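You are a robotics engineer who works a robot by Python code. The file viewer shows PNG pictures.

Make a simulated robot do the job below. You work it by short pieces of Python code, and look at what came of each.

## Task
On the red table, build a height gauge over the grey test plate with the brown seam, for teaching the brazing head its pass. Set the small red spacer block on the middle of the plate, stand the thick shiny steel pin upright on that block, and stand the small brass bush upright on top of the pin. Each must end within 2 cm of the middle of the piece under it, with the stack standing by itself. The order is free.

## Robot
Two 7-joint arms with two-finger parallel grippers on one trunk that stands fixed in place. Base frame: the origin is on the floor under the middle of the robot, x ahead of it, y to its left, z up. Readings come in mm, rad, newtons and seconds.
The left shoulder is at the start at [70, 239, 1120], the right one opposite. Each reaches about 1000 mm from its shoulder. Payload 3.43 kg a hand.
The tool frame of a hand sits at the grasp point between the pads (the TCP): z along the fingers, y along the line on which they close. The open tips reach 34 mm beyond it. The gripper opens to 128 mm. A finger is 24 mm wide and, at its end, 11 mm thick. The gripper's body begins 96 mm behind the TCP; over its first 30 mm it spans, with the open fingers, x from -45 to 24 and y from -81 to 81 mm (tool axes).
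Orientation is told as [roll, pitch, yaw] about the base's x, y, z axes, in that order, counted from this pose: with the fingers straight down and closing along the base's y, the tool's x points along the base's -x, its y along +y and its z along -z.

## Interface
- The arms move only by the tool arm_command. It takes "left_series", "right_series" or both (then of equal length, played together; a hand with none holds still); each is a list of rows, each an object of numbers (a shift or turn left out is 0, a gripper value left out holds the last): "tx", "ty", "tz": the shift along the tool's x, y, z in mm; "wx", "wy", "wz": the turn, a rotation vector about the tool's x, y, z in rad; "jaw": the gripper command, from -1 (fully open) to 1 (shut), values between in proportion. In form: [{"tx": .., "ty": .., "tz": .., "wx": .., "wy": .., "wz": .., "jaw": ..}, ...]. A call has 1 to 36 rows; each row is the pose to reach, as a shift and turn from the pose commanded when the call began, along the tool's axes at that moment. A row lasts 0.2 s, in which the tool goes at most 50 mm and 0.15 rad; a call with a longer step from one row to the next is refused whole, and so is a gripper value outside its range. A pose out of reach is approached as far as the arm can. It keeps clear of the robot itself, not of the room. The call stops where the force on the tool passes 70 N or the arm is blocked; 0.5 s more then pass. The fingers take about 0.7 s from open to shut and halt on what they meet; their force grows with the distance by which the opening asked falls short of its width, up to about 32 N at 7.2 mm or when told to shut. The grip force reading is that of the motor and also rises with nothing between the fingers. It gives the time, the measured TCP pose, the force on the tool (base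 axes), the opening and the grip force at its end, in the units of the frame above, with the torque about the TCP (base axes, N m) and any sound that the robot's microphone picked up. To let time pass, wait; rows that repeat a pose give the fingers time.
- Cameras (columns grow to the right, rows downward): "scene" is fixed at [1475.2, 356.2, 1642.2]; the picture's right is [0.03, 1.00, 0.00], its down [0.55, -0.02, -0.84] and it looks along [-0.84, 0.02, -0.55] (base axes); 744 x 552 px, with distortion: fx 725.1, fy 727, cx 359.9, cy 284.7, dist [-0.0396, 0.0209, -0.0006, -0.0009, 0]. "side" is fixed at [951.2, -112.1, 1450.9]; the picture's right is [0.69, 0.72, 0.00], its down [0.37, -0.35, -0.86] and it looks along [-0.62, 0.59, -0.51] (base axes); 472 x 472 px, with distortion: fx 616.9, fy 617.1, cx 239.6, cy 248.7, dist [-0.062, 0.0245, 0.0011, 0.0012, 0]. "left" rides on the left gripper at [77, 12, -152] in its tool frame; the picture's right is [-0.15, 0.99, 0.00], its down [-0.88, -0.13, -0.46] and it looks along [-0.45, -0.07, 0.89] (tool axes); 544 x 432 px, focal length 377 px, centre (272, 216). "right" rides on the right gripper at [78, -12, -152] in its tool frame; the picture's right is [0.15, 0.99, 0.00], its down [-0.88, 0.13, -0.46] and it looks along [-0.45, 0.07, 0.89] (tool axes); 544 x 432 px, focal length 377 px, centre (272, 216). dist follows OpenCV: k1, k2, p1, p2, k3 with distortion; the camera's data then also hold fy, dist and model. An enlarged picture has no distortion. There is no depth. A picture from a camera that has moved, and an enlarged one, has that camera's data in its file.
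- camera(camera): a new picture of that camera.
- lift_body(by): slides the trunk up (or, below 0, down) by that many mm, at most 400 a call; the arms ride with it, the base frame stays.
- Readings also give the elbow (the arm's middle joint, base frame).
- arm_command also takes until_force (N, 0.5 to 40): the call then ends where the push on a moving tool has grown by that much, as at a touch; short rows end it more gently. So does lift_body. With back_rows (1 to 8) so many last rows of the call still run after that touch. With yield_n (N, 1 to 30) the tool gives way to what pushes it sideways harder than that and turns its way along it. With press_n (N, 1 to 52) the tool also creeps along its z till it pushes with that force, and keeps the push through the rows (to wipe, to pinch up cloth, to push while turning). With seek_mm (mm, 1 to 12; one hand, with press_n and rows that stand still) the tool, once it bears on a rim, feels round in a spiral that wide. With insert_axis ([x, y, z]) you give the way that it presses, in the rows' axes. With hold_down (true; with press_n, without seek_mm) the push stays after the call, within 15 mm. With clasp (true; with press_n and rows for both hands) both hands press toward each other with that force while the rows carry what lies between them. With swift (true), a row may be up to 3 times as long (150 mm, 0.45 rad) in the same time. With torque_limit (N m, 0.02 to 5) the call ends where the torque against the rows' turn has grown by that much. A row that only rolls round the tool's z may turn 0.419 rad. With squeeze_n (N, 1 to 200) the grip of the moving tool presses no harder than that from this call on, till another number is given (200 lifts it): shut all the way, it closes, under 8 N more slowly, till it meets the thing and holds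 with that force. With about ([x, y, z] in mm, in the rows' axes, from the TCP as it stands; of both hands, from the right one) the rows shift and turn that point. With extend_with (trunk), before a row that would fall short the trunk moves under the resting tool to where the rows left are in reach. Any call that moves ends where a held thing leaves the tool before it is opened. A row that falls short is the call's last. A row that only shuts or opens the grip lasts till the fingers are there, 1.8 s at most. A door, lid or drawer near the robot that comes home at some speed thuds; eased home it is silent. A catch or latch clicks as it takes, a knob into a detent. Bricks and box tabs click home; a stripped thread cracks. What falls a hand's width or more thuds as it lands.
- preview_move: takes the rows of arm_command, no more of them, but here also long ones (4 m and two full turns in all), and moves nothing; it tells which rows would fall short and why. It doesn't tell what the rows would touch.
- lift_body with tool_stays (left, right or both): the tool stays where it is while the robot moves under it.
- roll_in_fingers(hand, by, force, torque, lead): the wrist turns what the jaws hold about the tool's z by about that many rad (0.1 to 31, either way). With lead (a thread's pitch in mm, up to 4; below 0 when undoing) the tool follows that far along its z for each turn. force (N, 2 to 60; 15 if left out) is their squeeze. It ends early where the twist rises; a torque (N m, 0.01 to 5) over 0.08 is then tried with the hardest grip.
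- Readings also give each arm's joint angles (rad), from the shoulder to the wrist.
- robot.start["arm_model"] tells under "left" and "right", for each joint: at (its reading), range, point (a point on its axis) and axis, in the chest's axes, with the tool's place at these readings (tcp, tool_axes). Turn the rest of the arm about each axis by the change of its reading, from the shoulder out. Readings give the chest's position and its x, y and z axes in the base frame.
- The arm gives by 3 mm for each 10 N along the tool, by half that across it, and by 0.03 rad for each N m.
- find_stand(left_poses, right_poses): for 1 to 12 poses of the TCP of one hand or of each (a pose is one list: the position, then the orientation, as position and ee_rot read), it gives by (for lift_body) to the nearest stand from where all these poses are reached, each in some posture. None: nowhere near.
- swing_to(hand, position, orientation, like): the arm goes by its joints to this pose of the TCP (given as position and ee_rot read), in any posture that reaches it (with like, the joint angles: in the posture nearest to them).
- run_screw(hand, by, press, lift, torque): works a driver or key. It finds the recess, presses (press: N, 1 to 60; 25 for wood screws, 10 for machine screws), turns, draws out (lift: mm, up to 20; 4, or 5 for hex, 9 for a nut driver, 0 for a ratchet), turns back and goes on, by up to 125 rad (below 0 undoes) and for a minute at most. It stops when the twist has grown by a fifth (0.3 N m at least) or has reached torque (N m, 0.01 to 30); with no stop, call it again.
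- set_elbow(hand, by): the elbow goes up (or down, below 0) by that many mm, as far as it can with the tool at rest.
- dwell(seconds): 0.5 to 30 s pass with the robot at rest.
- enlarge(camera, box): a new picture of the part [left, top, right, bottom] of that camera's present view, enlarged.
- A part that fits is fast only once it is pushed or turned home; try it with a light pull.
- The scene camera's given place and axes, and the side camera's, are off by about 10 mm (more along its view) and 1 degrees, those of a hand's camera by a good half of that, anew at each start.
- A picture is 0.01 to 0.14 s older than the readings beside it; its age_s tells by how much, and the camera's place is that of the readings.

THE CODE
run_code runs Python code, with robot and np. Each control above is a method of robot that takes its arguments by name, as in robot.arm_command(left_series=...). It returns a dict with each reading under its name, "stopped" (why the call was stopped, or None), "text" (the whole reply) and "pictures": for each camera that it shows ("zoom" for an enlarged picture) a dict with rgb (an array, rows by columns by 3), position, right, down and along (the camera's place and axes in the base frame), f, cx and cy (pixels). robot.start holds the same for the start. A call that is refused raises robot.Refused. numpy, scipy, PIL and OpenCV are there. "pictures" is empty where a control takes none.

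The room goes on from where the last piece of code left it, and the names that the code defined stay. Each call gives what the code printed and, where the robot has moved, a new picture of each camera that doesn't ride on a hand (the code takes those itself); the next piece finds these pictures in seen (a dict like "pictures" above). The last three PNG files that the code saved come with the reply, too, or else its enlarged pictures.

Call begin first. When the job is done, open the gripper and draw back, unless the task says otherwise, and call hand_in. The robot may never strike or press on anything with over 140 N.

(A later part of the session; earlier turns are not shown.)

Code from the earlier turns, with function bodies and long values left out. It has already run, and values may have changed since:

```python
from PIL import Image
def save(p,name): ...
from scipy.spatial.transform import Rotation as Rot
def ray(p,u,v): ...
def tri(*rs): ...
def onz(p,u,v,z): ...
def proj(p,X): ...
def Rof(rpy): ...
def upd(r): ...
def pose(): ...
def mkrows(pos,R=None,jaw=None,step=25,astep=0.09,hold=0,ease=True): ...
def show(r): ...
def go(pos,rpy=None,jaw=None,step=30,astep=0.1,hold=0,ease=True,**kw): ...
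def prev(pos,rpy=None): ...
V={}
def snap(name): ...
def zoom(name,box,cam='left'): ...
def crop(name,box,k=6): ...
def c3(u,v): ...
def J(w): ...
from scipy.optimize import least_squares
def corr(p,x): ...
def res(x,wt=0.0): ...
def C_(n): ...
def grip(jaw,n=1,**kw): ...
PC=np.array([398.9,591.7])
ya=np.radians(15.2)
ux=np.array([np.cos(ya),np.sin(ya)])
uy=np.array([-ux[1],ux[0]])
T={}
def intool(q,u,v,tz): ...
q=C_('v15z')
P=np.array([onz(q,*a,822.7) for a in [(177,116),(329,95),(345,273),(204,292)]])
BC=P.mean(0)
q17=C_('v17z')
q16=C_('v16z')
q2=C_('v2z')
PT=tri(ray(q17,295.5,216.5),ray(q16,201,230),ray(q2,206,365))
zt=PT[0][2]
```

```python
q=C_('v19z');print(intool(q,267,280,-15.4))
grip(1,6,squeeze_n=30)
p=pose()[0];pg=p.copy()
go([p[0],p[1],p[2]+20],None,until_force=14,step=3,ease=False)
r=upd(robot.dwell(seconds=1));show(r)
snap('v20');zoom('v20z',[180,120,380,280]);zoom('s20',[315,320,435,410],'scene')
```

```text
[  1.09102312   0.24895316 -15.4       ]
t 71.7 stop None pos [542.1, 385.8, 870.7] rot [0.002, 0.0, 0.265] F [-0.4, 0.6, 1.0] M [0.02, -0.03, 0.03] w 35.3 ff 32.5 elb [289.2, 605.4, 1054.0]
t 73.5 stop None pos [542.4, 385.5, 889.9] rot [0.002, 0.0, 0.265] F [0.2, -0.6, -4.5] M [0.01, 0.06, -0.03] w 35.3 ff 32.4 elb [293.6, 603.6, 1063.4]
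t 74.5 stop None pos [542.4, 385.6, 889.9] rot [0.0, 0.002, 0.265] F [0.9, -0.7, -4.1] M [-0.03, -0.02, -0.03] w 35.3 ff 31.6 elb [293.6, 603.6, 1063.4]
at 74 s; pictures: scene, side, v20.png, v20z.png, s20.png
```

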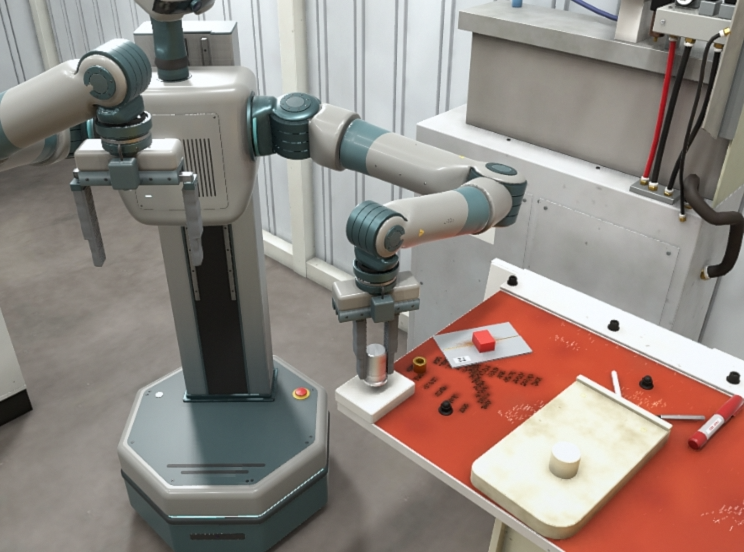

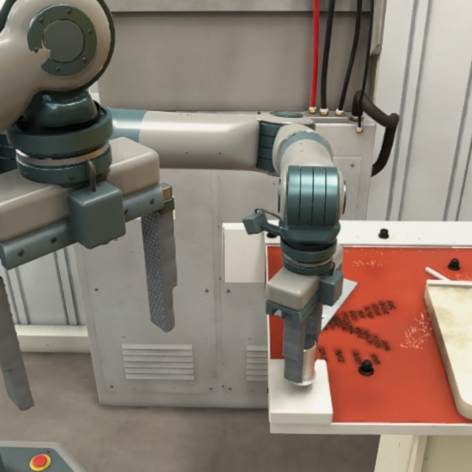

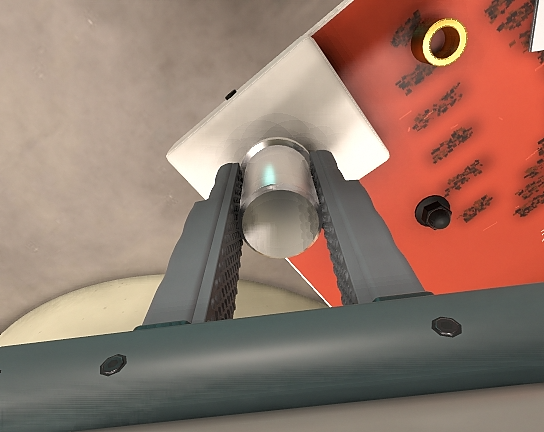

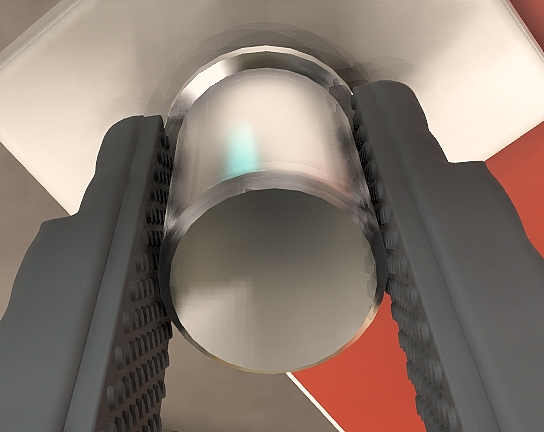

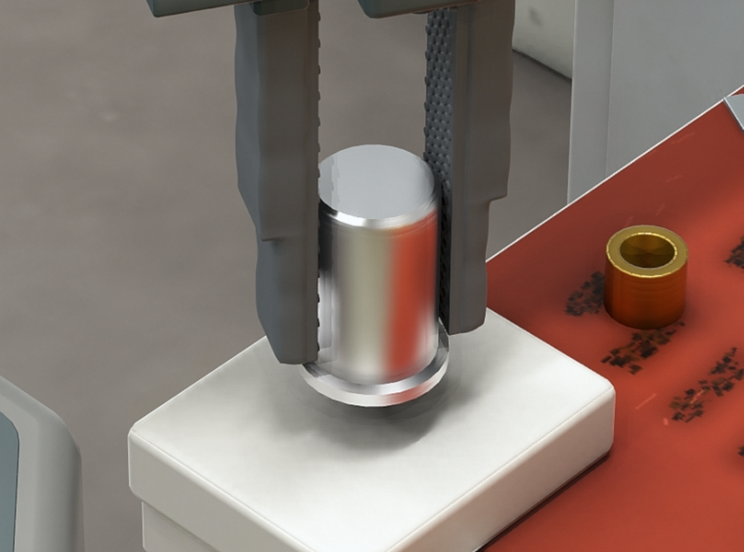

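```python
q=C_('v20z');po=intool(q,272,281,-15.4);print(po)
go([542,386,925],[0,0,ya],step=20)
go([*(BC[:2]+45*ux),915],[0,0,ya],step=22,hold=2)
snap('v21');zoom('v21z',[170,20,370,180]);zoom('s21',[425,270,565,390],'scene')
```

```text
[  0.49697233  -0.54192724 -15.4       ]
t 75.5 stop None pos [542.0, 386.3, 925.0] rot [0.0, 0.002, 0.265] F [-0.5, 0.2, -4.5] M [-0.01, 0.02, 0.01] w 35.3 ff 32.8 elb [291.4, 603.6, 1079.6]
t 79.4 stop None pos [450.1, 604.3, 914.3] rot [0.0, 0.002, 0.265] F [-0.3, -0.7, -4.4] M [-0.01, 0.02, -0.05] w 35.3 ff 31.8 elb [117.8, 666.7, 1112.9]
at 79 s; pictures: scene, side, v21.png, v21z.png, s21.png
```

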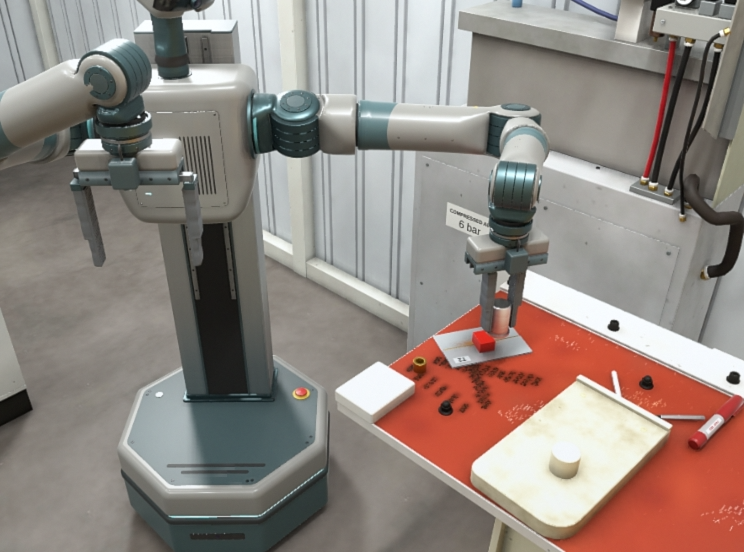

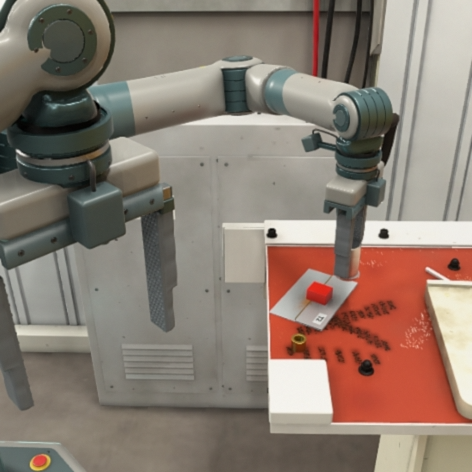

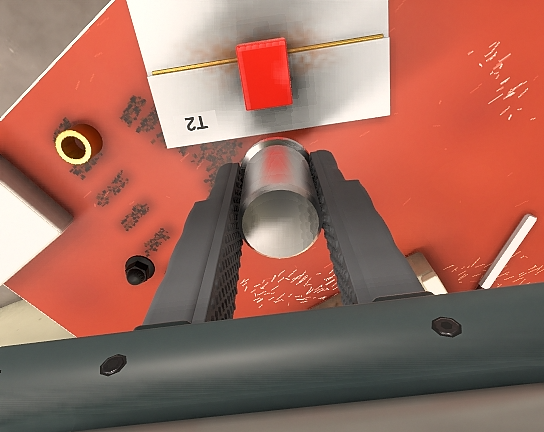

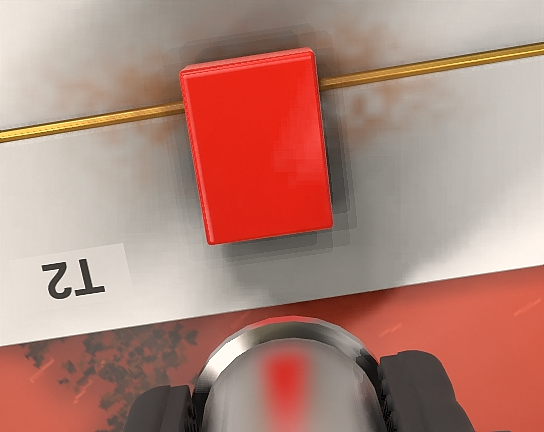

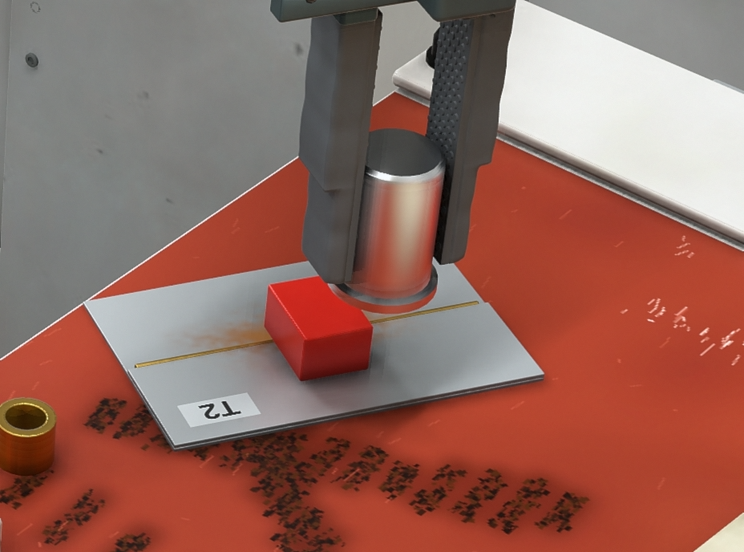

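```python
q=C_('v21z')
P=np.array([onz(q,*a,822.7) for a in [(179,72),(314,52),(333,227),(208,245)]]);BC2=P.mean(0);print(P.round(1),BC2,BC)
tgt=(BC+BC2)[:2]/2+1.0*ux-(Rof([0,0,ya])@po)[:2];print(tgt)
go([*tgt,885],[0,0,ya],step=15,hold=1)
go([*tgt,876],[0,0,ya],step=8,hold=1)
snap('v22');zoom('v22z',[180,90,380,250]);zoom('s22',[425,280,545,380],'scene');zoom('d22',[270,230,370,330],'side')
```

```text
[[393.1 573.1 822.7]
 [385.7 601.9 822.7]
 [421.9 611.3 822.7]
 [429.4 582.7 822.7]] [407.53100383 592.25080874 822.7       ] [407.57953667 591.82044957 822.7       ]
[408.85778578 592.95108782]
t 81.0 stop None pos [410.3, 590.8, 885.0] rot [-0.003, -0.009, 0.264] F [0.0, -0.4, -4.7] M [-0.01, -0.02, 0.0] w 35.3 ff 31.7 elb [74.3, 672.2, 1123.6]
t 81.7 stop None pos [406.5, 595.3, 876.1] rot [-0.001, 0.005, 0.266] F [0.8, 0.0, -5.0] M [0.01, 0.01, -0.01] w 35.3 ff 31.8 elb [76.5, 671.8, 1122.3]
at 82 s; pictures: scene, side, v22z.png, s22.png, d22.png
```

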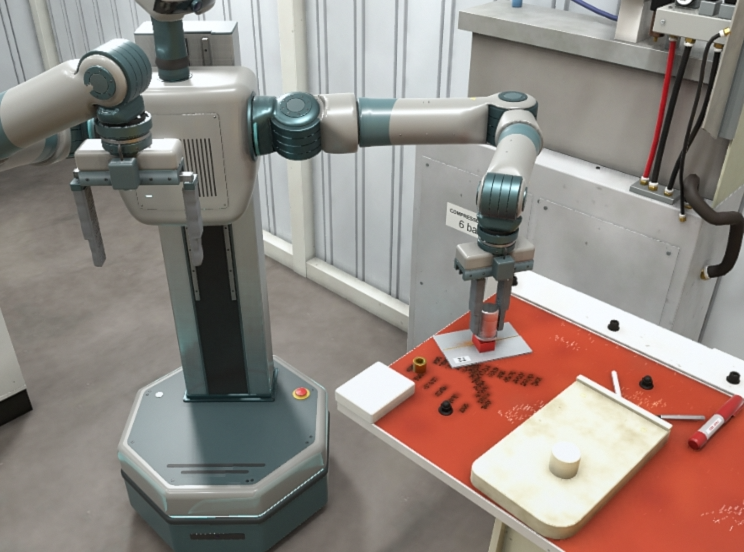

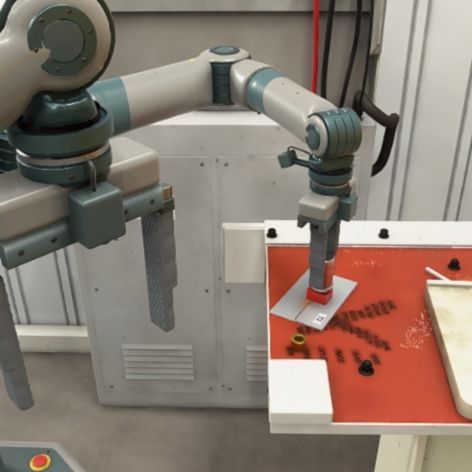

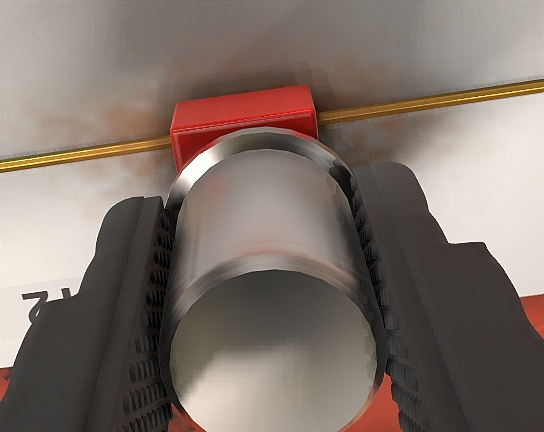

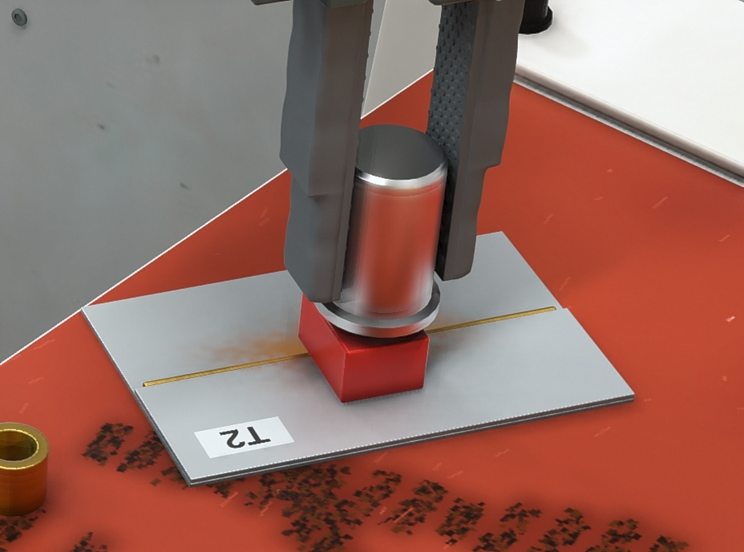

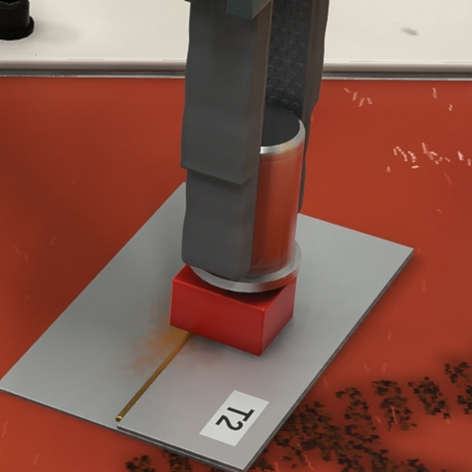

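```python
q=C_('v22z')
a=intool(q,171,131,53.3);b=intool(q,316,112,53.3);print(a,b)
m=(a+b)/2; bt=np.array([m[0]-18.8,m[1]]);print('block centre in tool',bt)
dx=bt[0]-1.0-po[0];dy=bt[1]-po[1];print(dx,dy)
def rel(tx=0,ty=0,tz=0,n=3,hold=1,**kw):
    rows=[{'tx':tx*i/n,'ty':ty*i/n,'tz':tz*i/n} for i in list(range(1,n+1))+[n]*hold]
    r=upd(robot.arm_command(left_series=rows,**kw));show(r);return r
rel(float(dx),float(dy),2)
snap('v23');zoom('v23z',[180,90,380,250])
```

```text
[ 16.9753433  -17.09581588  53.3       ] [16.43609491 12.54544081 53.3       ]
block centre in tool [-2.0942809  -2.27518754]
-3.5912532269039126 -1.7332602979106566
t 82.7 stop None pos [412.1, 594.3, 875.6] rot [-0.001, 0.005, 0.266] F [0.4, -0.1, -4.8] M [0.02, 0.01, -0.02] w 35.3 ff 32.1 elb [76.7, 669.3, 1118.8]
at 83 s; pictures: scene, side, v23.png, v23z.png
```

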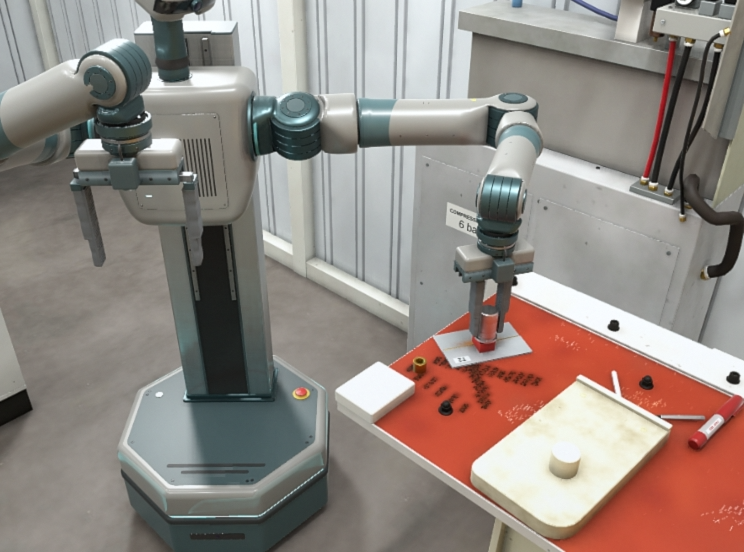

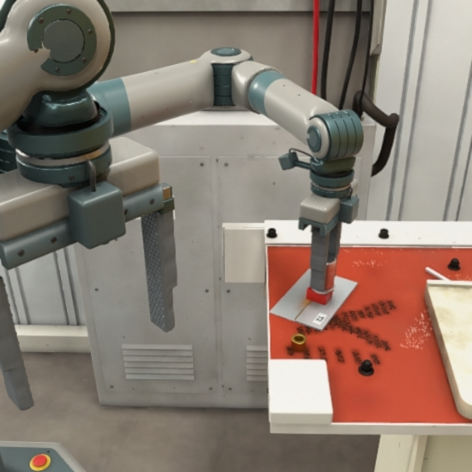

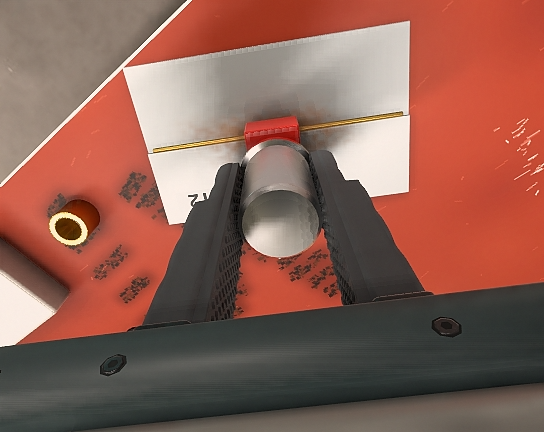

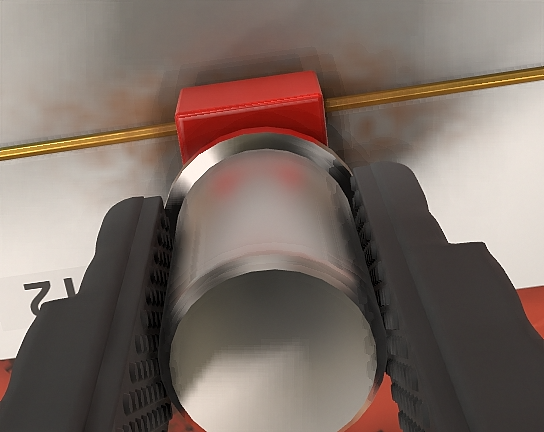

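```python
q=C_('v23z')
a=intool(q,175,116,52);b=intool(q,323,95,52);print(a,b,(a+b)/2-[18.8,0,0])
r=rel(0,0,14,n=14,hold=0,until_force=5)
r=upd(robot.dwell(seconds=1));show(r)
zoom('v24z',[180,90,380,250]);zoom('s24',[425,280,545,380],'scene');zoom('d24',[270,230,370,330],'side')
```

```text
[ 22.85598378 -14.48394715  52.        ] [22.6950009  15.30054925 52.        ] [ 3.97549234  0.40830105 52.        ]
t 84.9 stop stopped in row 8 (left hand): the force on the tool changed by as much as was asked; the commanded pose now lies on the row's line, as far along as the tool got pos [410.8, 594.3, 870.8] rot [-0.001, 0.007, 0.266] F [-0.5, 0.3, -3.7] M [-0.01, 0.03, -0.01] w 35.3 ff 32.2 elb [76.7, 669.3, 1118.8]
t 85.9 stop None pos [410.1, 595.5, 870.1] rot [-0.001, 0.007, 0.266] F [-0.7, 0.2, -4.3] M [-0.02, 0.03, 0.02] w 35.3 ff 31.8 elb [76.7, 669.3, 1118.8]
at 86 s; pictures: scene, side, v24z.png, s24.png, d24.png
```

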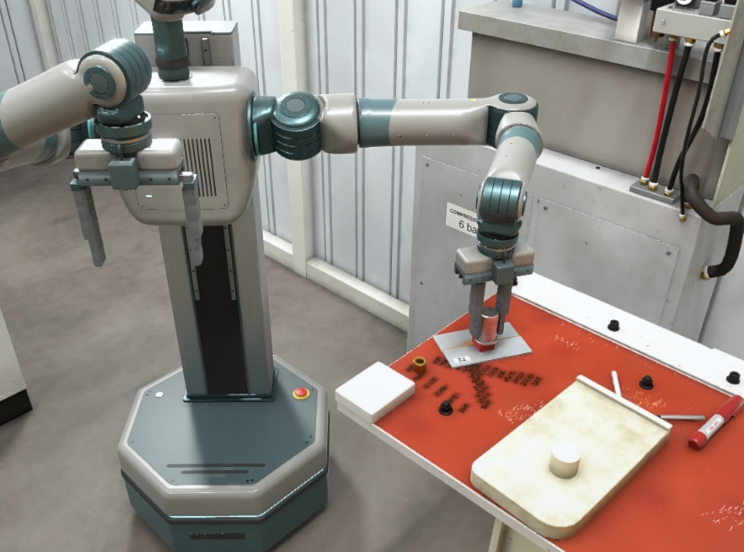

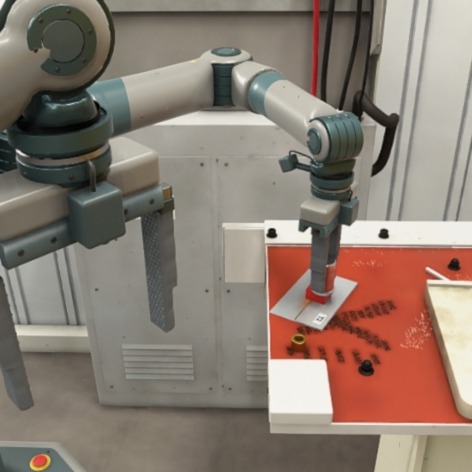

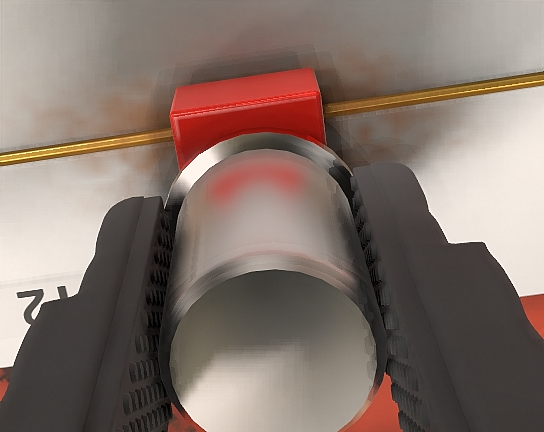

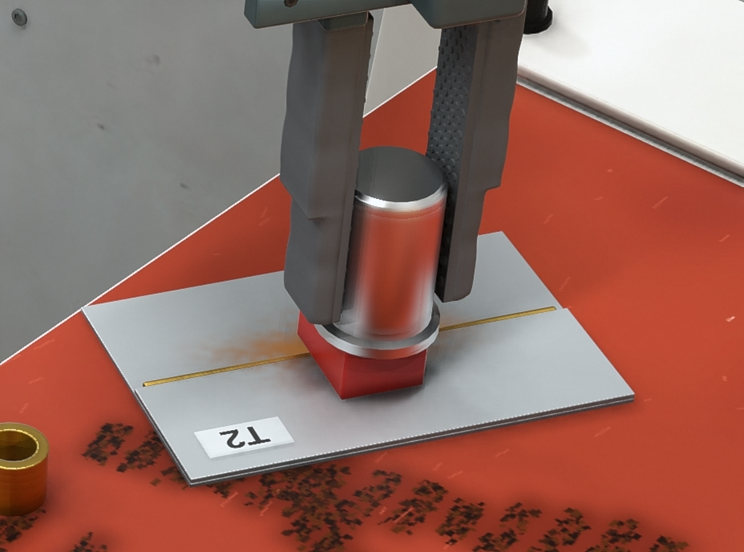

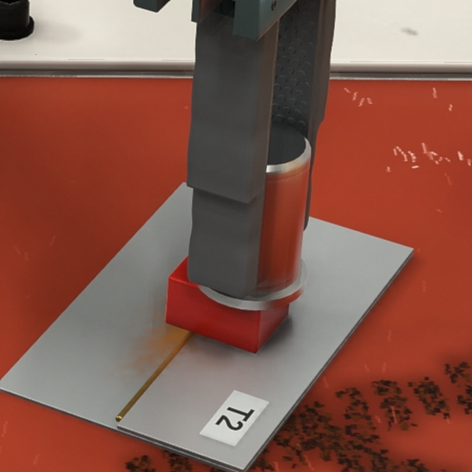

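```python
q=C_('v24z')
print('block front',intool(q,171,114,47.5),intool(q,321,92,47.5))
print('block bottom',intool(q,176,87,67.5),intool(q,314,68,67.5))
print('collar front',intool(q,255,133,45),'shaft front',intool(q,255,150,42), 'top front',intool(q,262,255,-13.5),intool(q,264,269,-15.4))
# local calibration of the fixed cameras' zooms on the plate corners
def pl(a,b,z): return np.r_[PC+a*ux+b*uy,z]
PL=[pl(-50,-80,800),pl(50,-80,802),pl(50,80,802),pl(-50,80,800)]
def local(p,uvs,pts=PL):
    def f(x):
        q=dict(p);dR=Rot.from_rotvec(x[3:6]).as_matrix();q['position']=p['position']+x[:3]
        for k in('right','down','along'): q[k]=dR@p[k]
        return q
    s=least_squares(lambda x:np.r_[np.concatenate([proj(f(x),X)-uv for X,uv in zip(pts,uvs)]),x[:3]/10,x[3:]/0.02],np.zeros(6))
    print('fit',s.x.round(3),s.fun[:8].round(1)); return f(s.x)
qs=local(V['s24'],[(82,307),(190,480),(634,395),(502,231)])
qd=local(V['d24'],[(-2,388),(245,468),(414,249),(185,182)])
def ab(X): return np.array([(X[:2]-PC)@ux,(X[:2]-PC)@uy,X[2]]).round(1)
print('block bottom corner',ab(tri(ray(qs,342,399),ray(qd,257,352))[0]))
print('pin top',ab(tri(ray(qs,393,175),ray(qd,262,146))[0]))
print('collar',ab(tri(ray(qs,378,319),ray(qd,253,279))[0]))
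zoom('s25',[455,305,515,360],'scene');zoom('d25',[295,260,345,310],'side');snap('v25')
```

```text
block front [ 23.06738235 -15.26075077  47.5       ] [22.98849443 14.24842499 47.5       ]
block bottom [ 23.54463777 -15.35456034  67.5       ] [23.16321689 14.15945494 67.5       ]
collar front [17.59097299  0.50737155 45.        ] shaft front [15.13108148  0.11422641 42.        ] top front [ 16.34484087   0.69709899 -13.5       ] [ 14.94667614   0.75406086 -15.4       ]
fit [ 2.823e+00 -4.411e+00  1.286e+00 -4.000e-03 -1.000e-03  1.600e-02] [-0.4 -0.   0.3  0.1 -0.3 -0.1  0.4  0.1]
fit [ 1.1240e+01 -1.5483e+01  4.2030e+00 -1.4000e-02  0.0000e+00 -1.0000e-03] [-0.2 -0.9  0.1  1.   0.4 -0.8 -0.3  0.7]
block bottom corner [ 25.4 -15.4 802.8]
pin top [ 1.50e+01 -5.00e-01  8.84e+02]
collar [ 1.510e+01 -1.000e-01  8.245e+02]
at 89 s; pictures: s25.png, d25.png, v25.png
```

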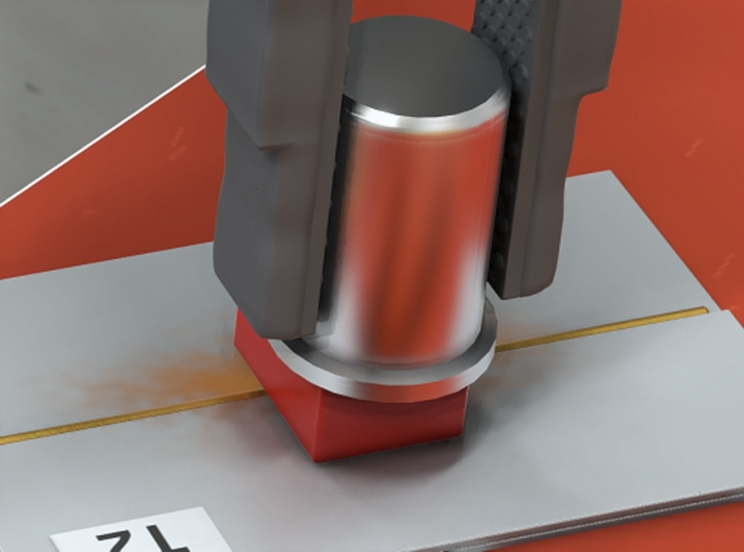

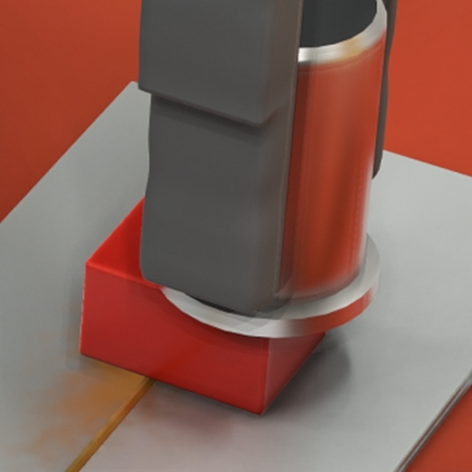

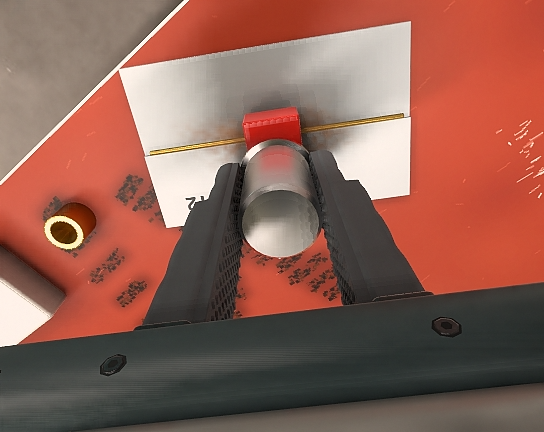

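```python
rel(0,0,-4,n=3)
rel(6.5,0,0,n=4,hold=2)
r=rel(0,0,8,n=16,hold=0,until_force=4)
r=upd(robot.dwell(seconds=1));show(r)
zoom('v26z',[180,90,380,250]);zoom('s26',[425,280,545,380],'scene');zoom('d26',[270,230,370,330],'side')
```

```text
t 91.3 stop None pos [412.4, 593.9, 872.0] rot [-0.001, 0.005, 0.266] F [-1.1, 0.7, -4.9] M [-0.01, 0.0, 0.0] w 35.3 ff 31.7 elb [81.8, 666.8, 1119.0]
t 92.5 stop None pos [404.7, 593.2, 873.8] rot [-0.001, 0.005, 0.266] F [0.1, -0.1, -4.0] M [-0.01, -0.01, 0.01] w 35.3 ff 31.8 elb [74.9, 669.4, 1123.6]
t 94.9 stop stopped in row 9 (left hand): the force on the tool changed by as much as was asked; the commanded pose now lies on the row's line, as far along as the tool got pos [405.3, 592.4, 870.4] rot [-0.001, 0.005, 0.266] F [0.7, 0.0, -4.6] M [-0.01, 0.01, 0.0] w 35.3 ff 32.0 elb [72.8, 671.2, 1125.2]
t 95.9 stop None pos [405.3, 592.3, 870.4] rot [-0.001, 0.005, 0.266] F [0.6, 0.6, -3.4] M [0.0, 0.01, -0.03] w 35.3 ff 32.0 elb [72.9, 668.2, 1123.0]
at 96 s; pictures: scene, side, v26z.png, s26.png, d26.png
```

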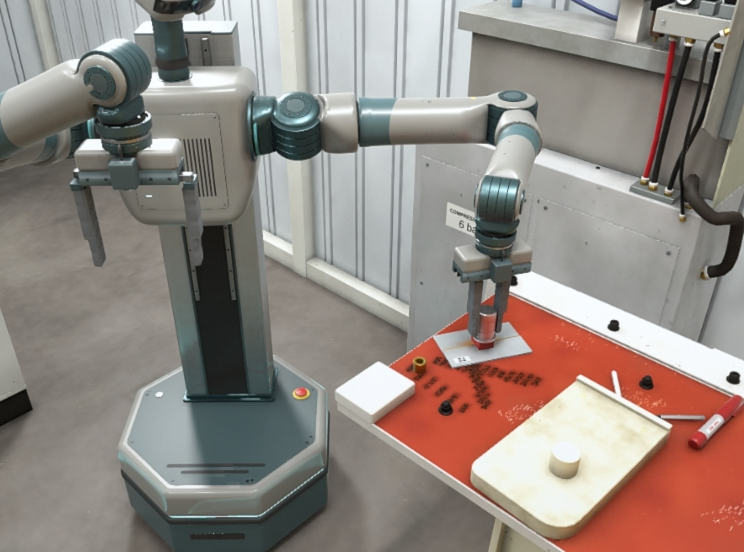

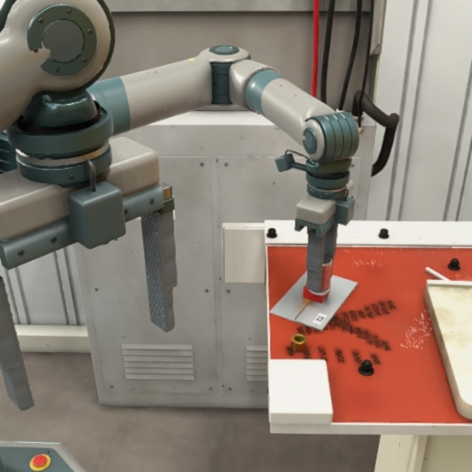

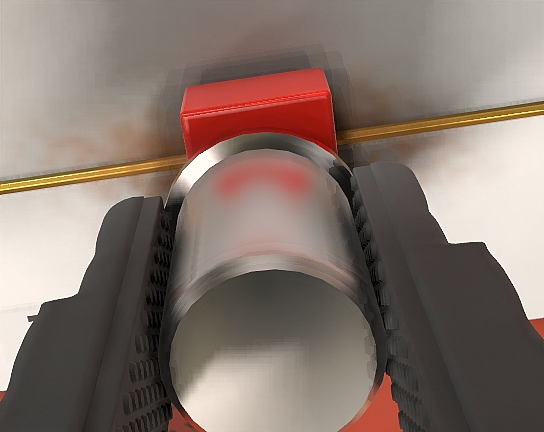

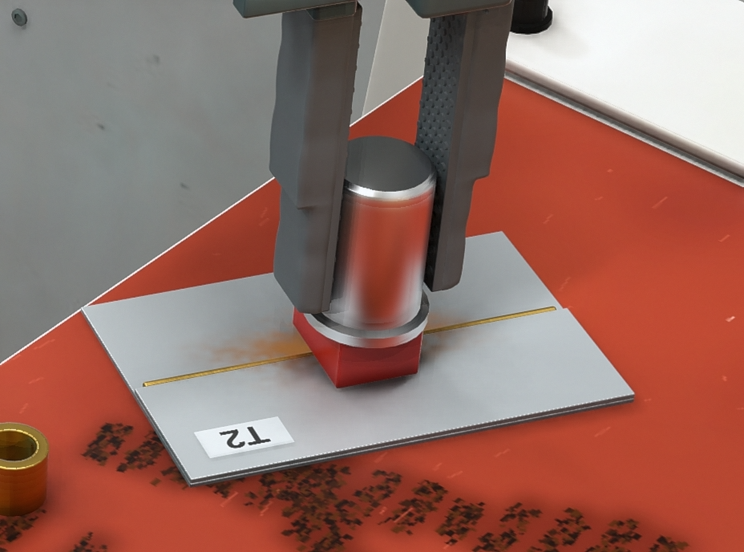

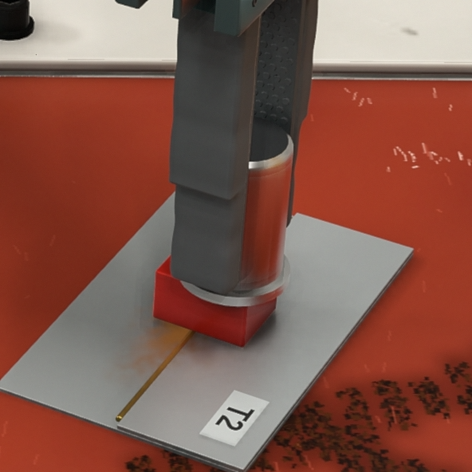

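```python
rel(0,0,-8,n=8,hold=2)
zoom('s27a',[455,305,515,360],'scene');zoom('d27a',[295,260,345,310],'side')
rel(0,0,-22,n=8,hold=4)
zoom('v27z',[180,90,380,250]);zoom('s27',[425,280,545,380],'scene');zoom('d27',[270,230,370,330],'side')
save(V['d27a'],'d27a.png')
```

```text
t 100.4 stop None pos [406.5, 592.3, 878.0] rot [-0.001, 0.005, 0.266] F [0.2, -0.8, -5.1] M [-0.02, 0.01, -0.03] w 35.3 ff 31.5 elb [74.6, 667.8, 1121.8]
t 102.9 stop None pos [406.1, 592.4, 900.0] rot [-0.001, 0.005, 0.266] F [-0.1, 0.1, -3.7] M [0.0, 0.0, -0.02] w 35.3 ff 31.7 elb [74.3, 668.3, 1126.0]
at 103 s; pictures: scene, side, s27.png, d27.png, d27a.png
```

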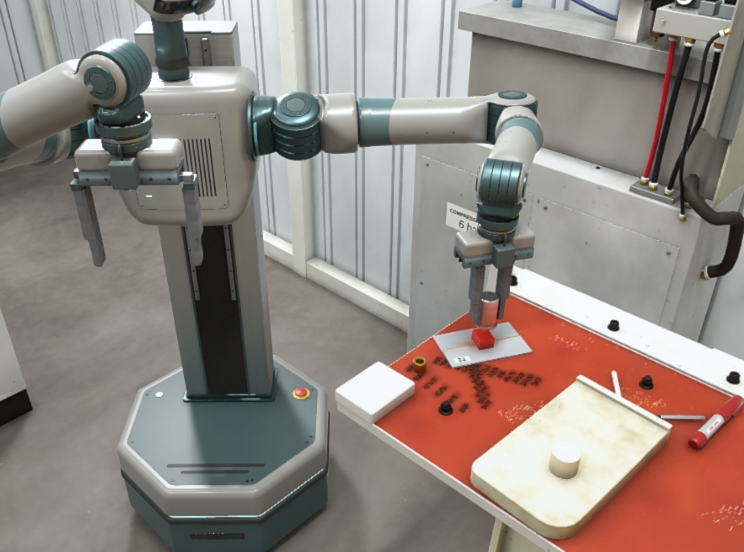

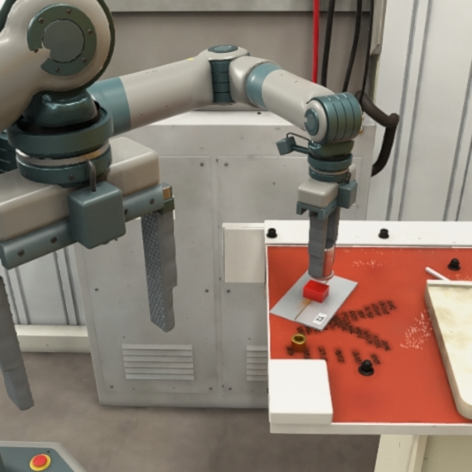

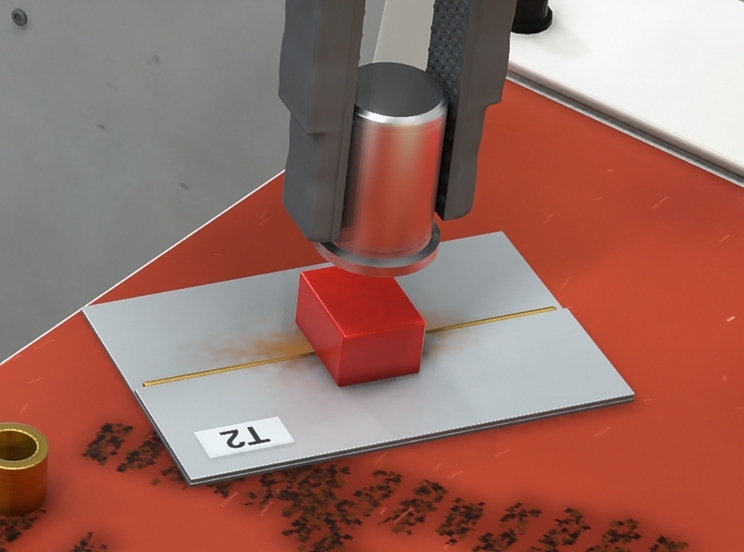

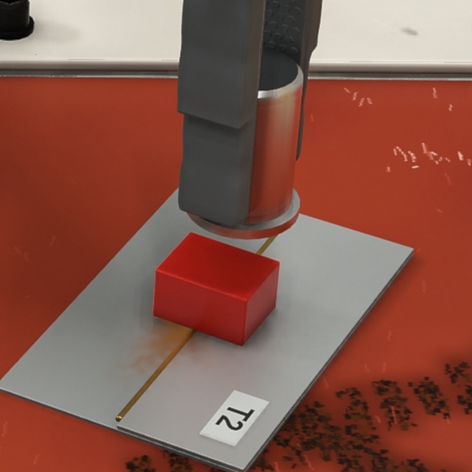

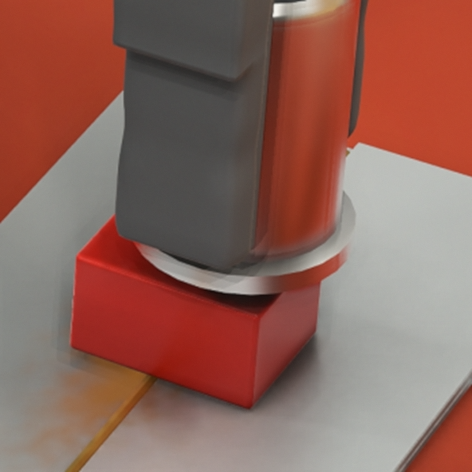

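```python
def tt(a,b): 
    X,e=tri(ray(qs,*a),ray(qd,*b)); return ab(X),e
print('now')
for n,a,b in [('top back-left',(301,272),(156,268)),('top front-left',(343,336),(247,300)),('top front-right',(425,323),(280,263)),('bot back-left',(295,320),(153,315)),('bot front-left',(338,387),(242,346)),('bot front-right',(420,373),(276,307))]:
    print(n,tt(a,b))
print('before (22)')
for n,a,b in [('top front-left',(347,349),(265,308)),('bot back-left',(299,338),(171,324)),('bot front-left',(345,402),(261,355)),('bot front-right',(424,388),(293,316))]:
    print(n,tt(a,b))
def cr(name,box,k=4):
    im=Image.fromarray(np.asarray(V[name]['rgb']).astype(np.uint8)).crop(box)
    return np.asarray(im.resize((im.width*k,im.height*k),Image.BICUBIC))
im=np.vstack([np.hstack([cr(n,(140,220,320,370),4) for n in ns]) for ns in (('d22','d24'),('d26','d27'))]);Image.fromarray(im).save('cmpd.png')
im=np.vstack([np.hstack([cr(n,(275,260,455,410),4) for n in ns]) for ns in (('s22','s24'),('s26','s27'))]);Image.fromarray(im).save('cmps.png')
```

```text
now
top back-left (array([-18.8, -13. , 824. ]), [0.3, 0.3])
top front-left (array([ 19.4, -14.5, 824.4]), [0.2, 0.2])
top front-right (array([ 19.5,  15.3, 823.4]), [0.3, 0.3])
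bot back-left (array([-18.9, -13.5, 802.9]), [0.1, 0.1])
bot front-left (array([ 18.5, -13.7, 802.2]), [0.0, 0.0])
bot front-right (array([ 19.1,  16.1, 802. ]), [0.0, 0.0])
before (22)
top front-left (array([ 27.7, -16.8, 825.4]), [0.4, 0.4])
bot back-left (array([-10.1, -15.6, 802.6]), [0.4, 0.4])
bot front-left (array([ 26.7, -14.9, 802.1]), [0.2, 0.2])
bot front-right (array([ 27.2,  13.8, 802.1]), [0.1, 0.1])
at 103 s; pictures: cmpd.png, cmps.png
```

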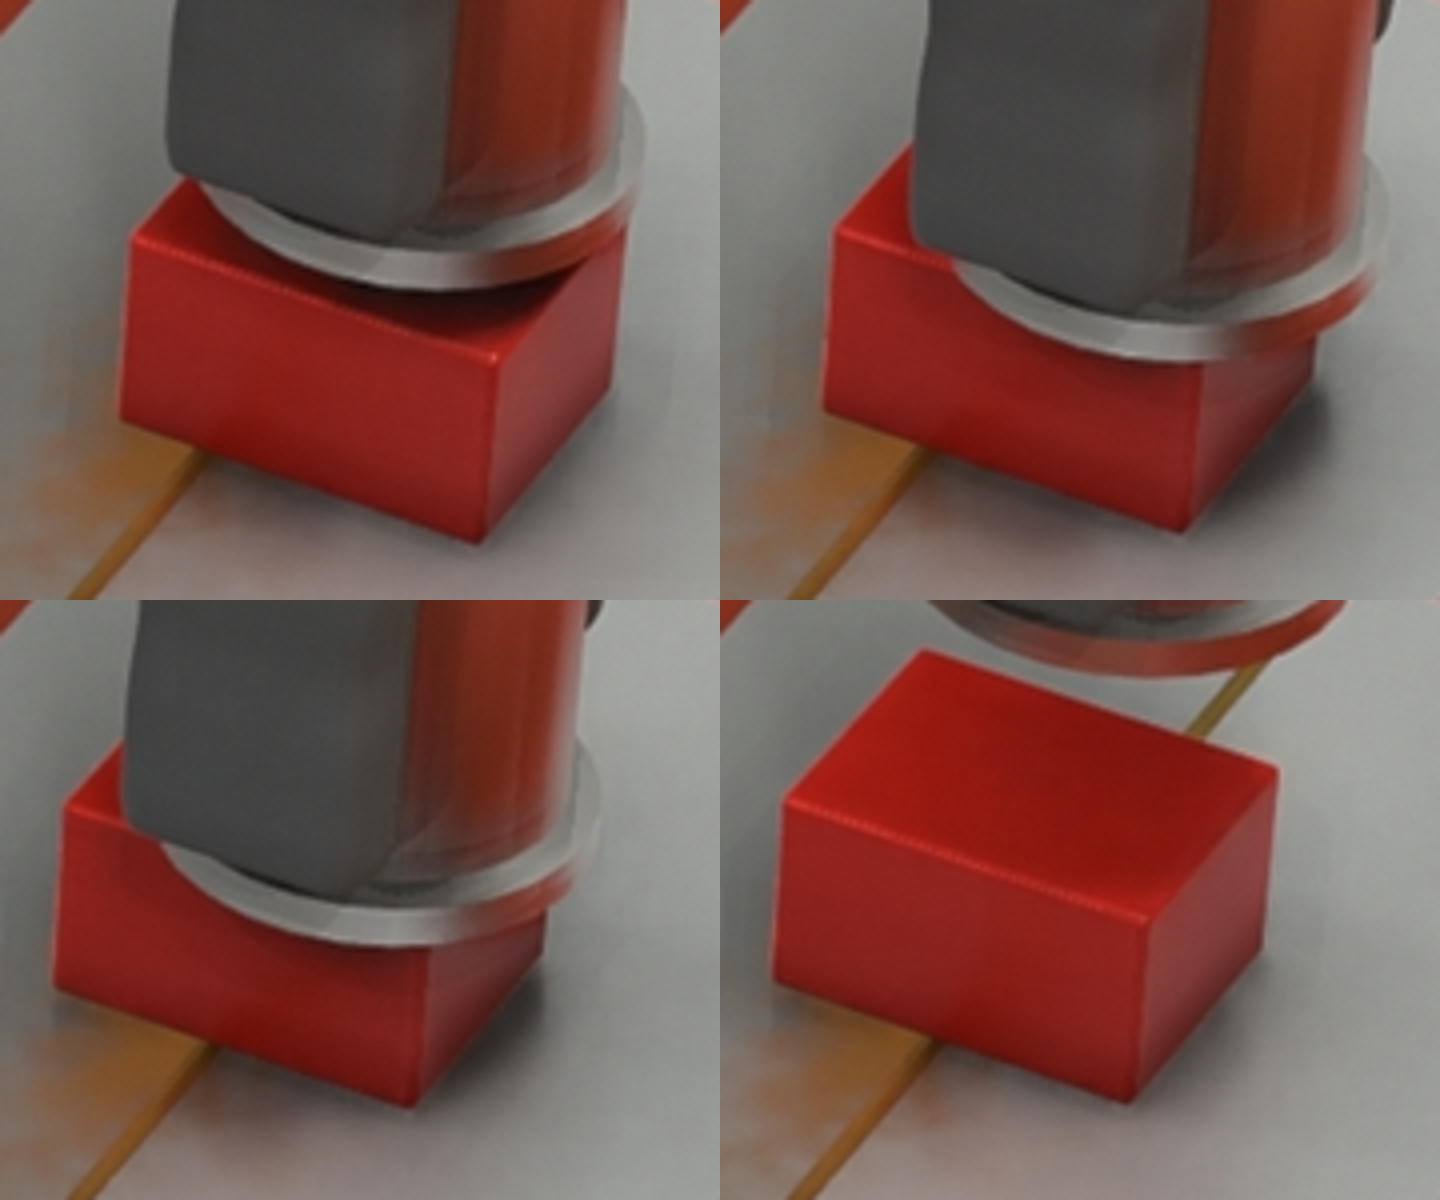

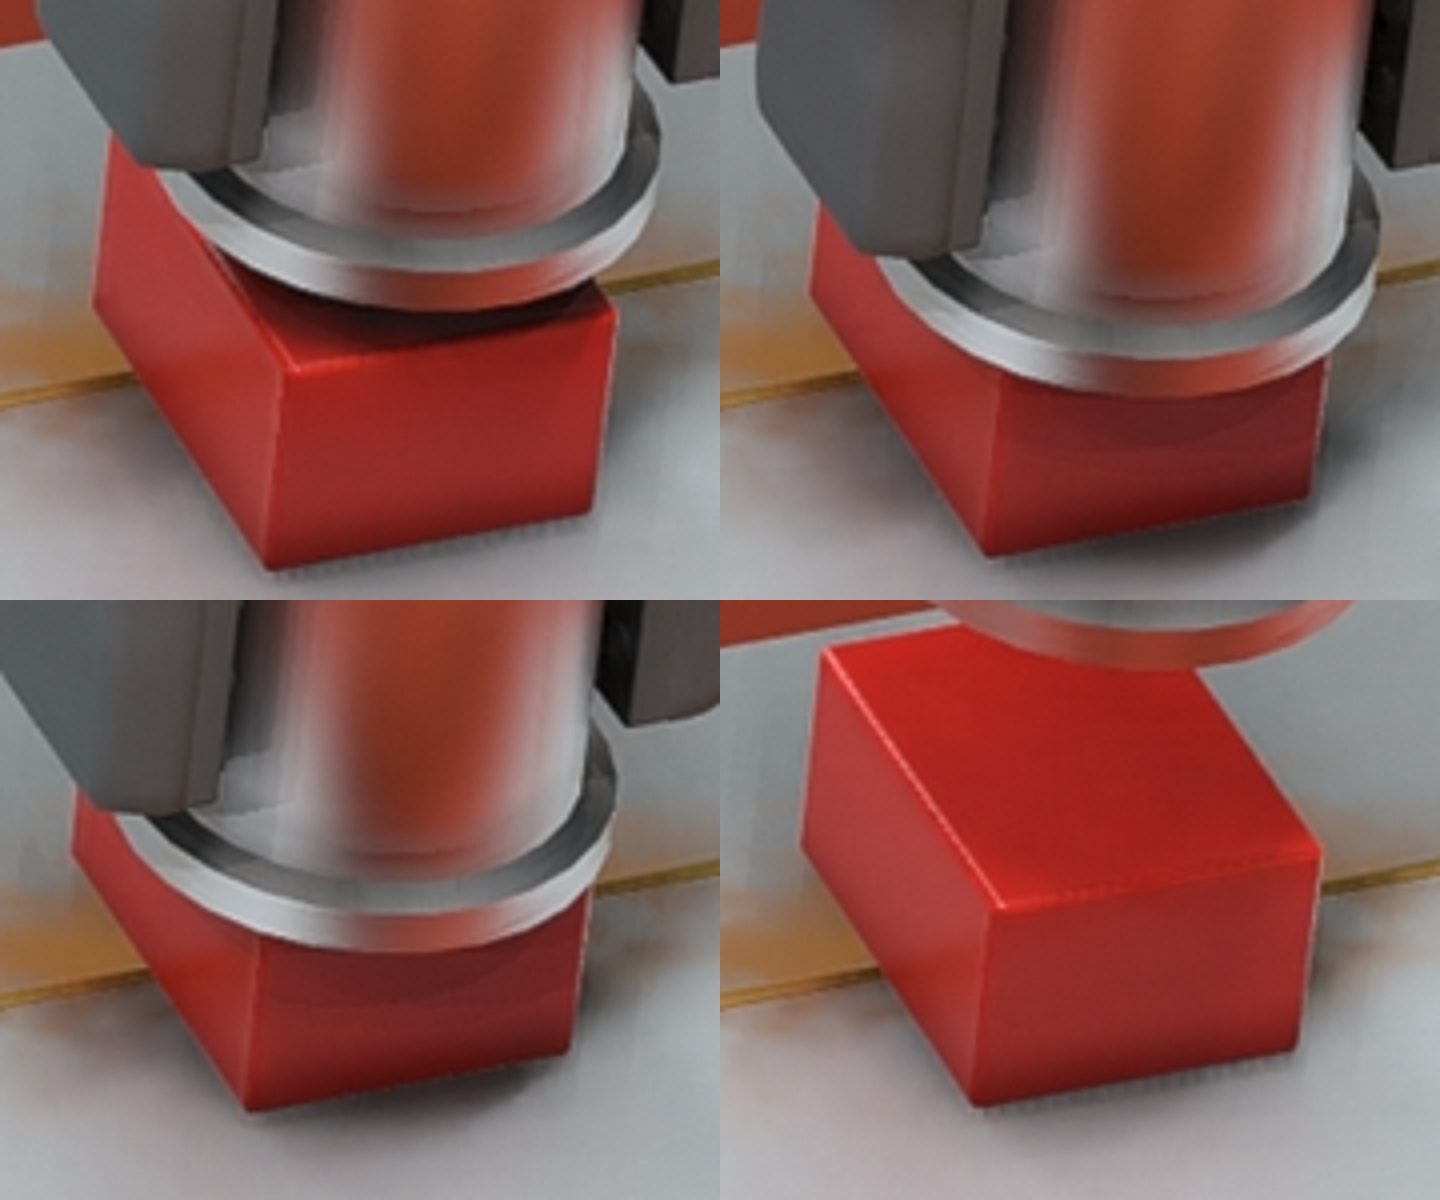

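```python
from scipy.ndimage import map_coordinates
def beadends(q,e1,e2):
    im=np.asarray(q['rgb']).astype(float); g=(im[...,0]+im[...,1])/2-im[...,2]
    e1=np.array(e1,float);e2=np.array(e2,float);d=(e2-e1)/np.linalg.norm(e2-e1);n=np.array([-d[1],d[0]])
    out=[]
    for e,sg in((e1,1),(e2,-1)):
        ss=np.arange(-4,14,0.1);ts=np.arange(-4,4.01,0.25)
        Pp=e[None,None]+sg*ss[:,None,None]*d+ts[None,:,None]*n
        G=map_coordinates(g,[Pp[...,1],Pp[...,0]],order=1); G=np.clip(G-15,0,None)
        pr=G.sum(1);lev=pr[ss>6].mean();i=np.where(pr<lev/2)[0].max()
        t=(G[ss>4].sum(0)*ts).sum()/G[ss>4].sum()
        out.append(e+sg*ss[i]*d+t*n)
    return out
for nm,q,e1,e2 in [(-27,T[-27][2],(152,237),(418,200)),(0,T[0][2],(140,189),(421,149)),(9,C_('v14'),(137,173),(424,132)),(27,T[27][2],(127,143),(426,98))]:
    a,b=beadends(q,e1,e2)
    L=np.linalg.norm(onz(q,*a,800)-onz(q,*b,800)); h=q['position'][2]-800
    print(nm,a.round(1),b.round(1),'len',L.round(2),'tcp z',q['tcp'][0][2],'true tcp z',(q['tcp'][0][2]+h*(152/L-1)).round(2))
```

```text
-27 [150.5 235.9] [417.9 200.2] len 153.06 tcp z 837.8 true tcp z 836.49
0 [138.9 190.2] [420.2 148.9] len 150.4 tcp z 838.5 true tcp z 840.51
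9 [136.1 173.2] [423.8 132.7] len 151.23 tcp z 839.8 true tcp z 840.77
27 [125.7 142.7] [425.3  98.6] len 150.82 tcp z 840.4 true tcp z 841.88
at 103 s; pictures: none, as the robot has not moved
```

```python
def W(a,b,z): return np.r_[PC+a*ux+b*uy,z]
go(W(-52,2,900),[0,0,ya],step=12,hold=1)
go(W(-52,2,855),[0,0,ya],step=5,until_force=4,ease=False)
zoom('s28',[425,280,545,380],'scene');zoom('d28',[270,230,370,330],'side');snap('v28')
```

```text
t 105.0 stop None pos [347.7, 579.6, 899.5] rot [-0.001, 0.005, 0.266] F [0.1, 0.4, -4.6] M [-0.02, 0.0, 0.01] w 35.3 ff 31.8 elb [20.3, 663.6, 1149.8]
t 107.3 stop None pos [348.6, 580.2, 854.1] rot [0.003, -0.005, 0.265] F [0.0, 0.8, -4.5] M [-0.01, 0.02, -0.01] w 35.3 ff 31.8 elb [23.8, 664.7, 1148.4]
at 107 s; pictures: scene, side, s28.png, d28.png, v28.png
```

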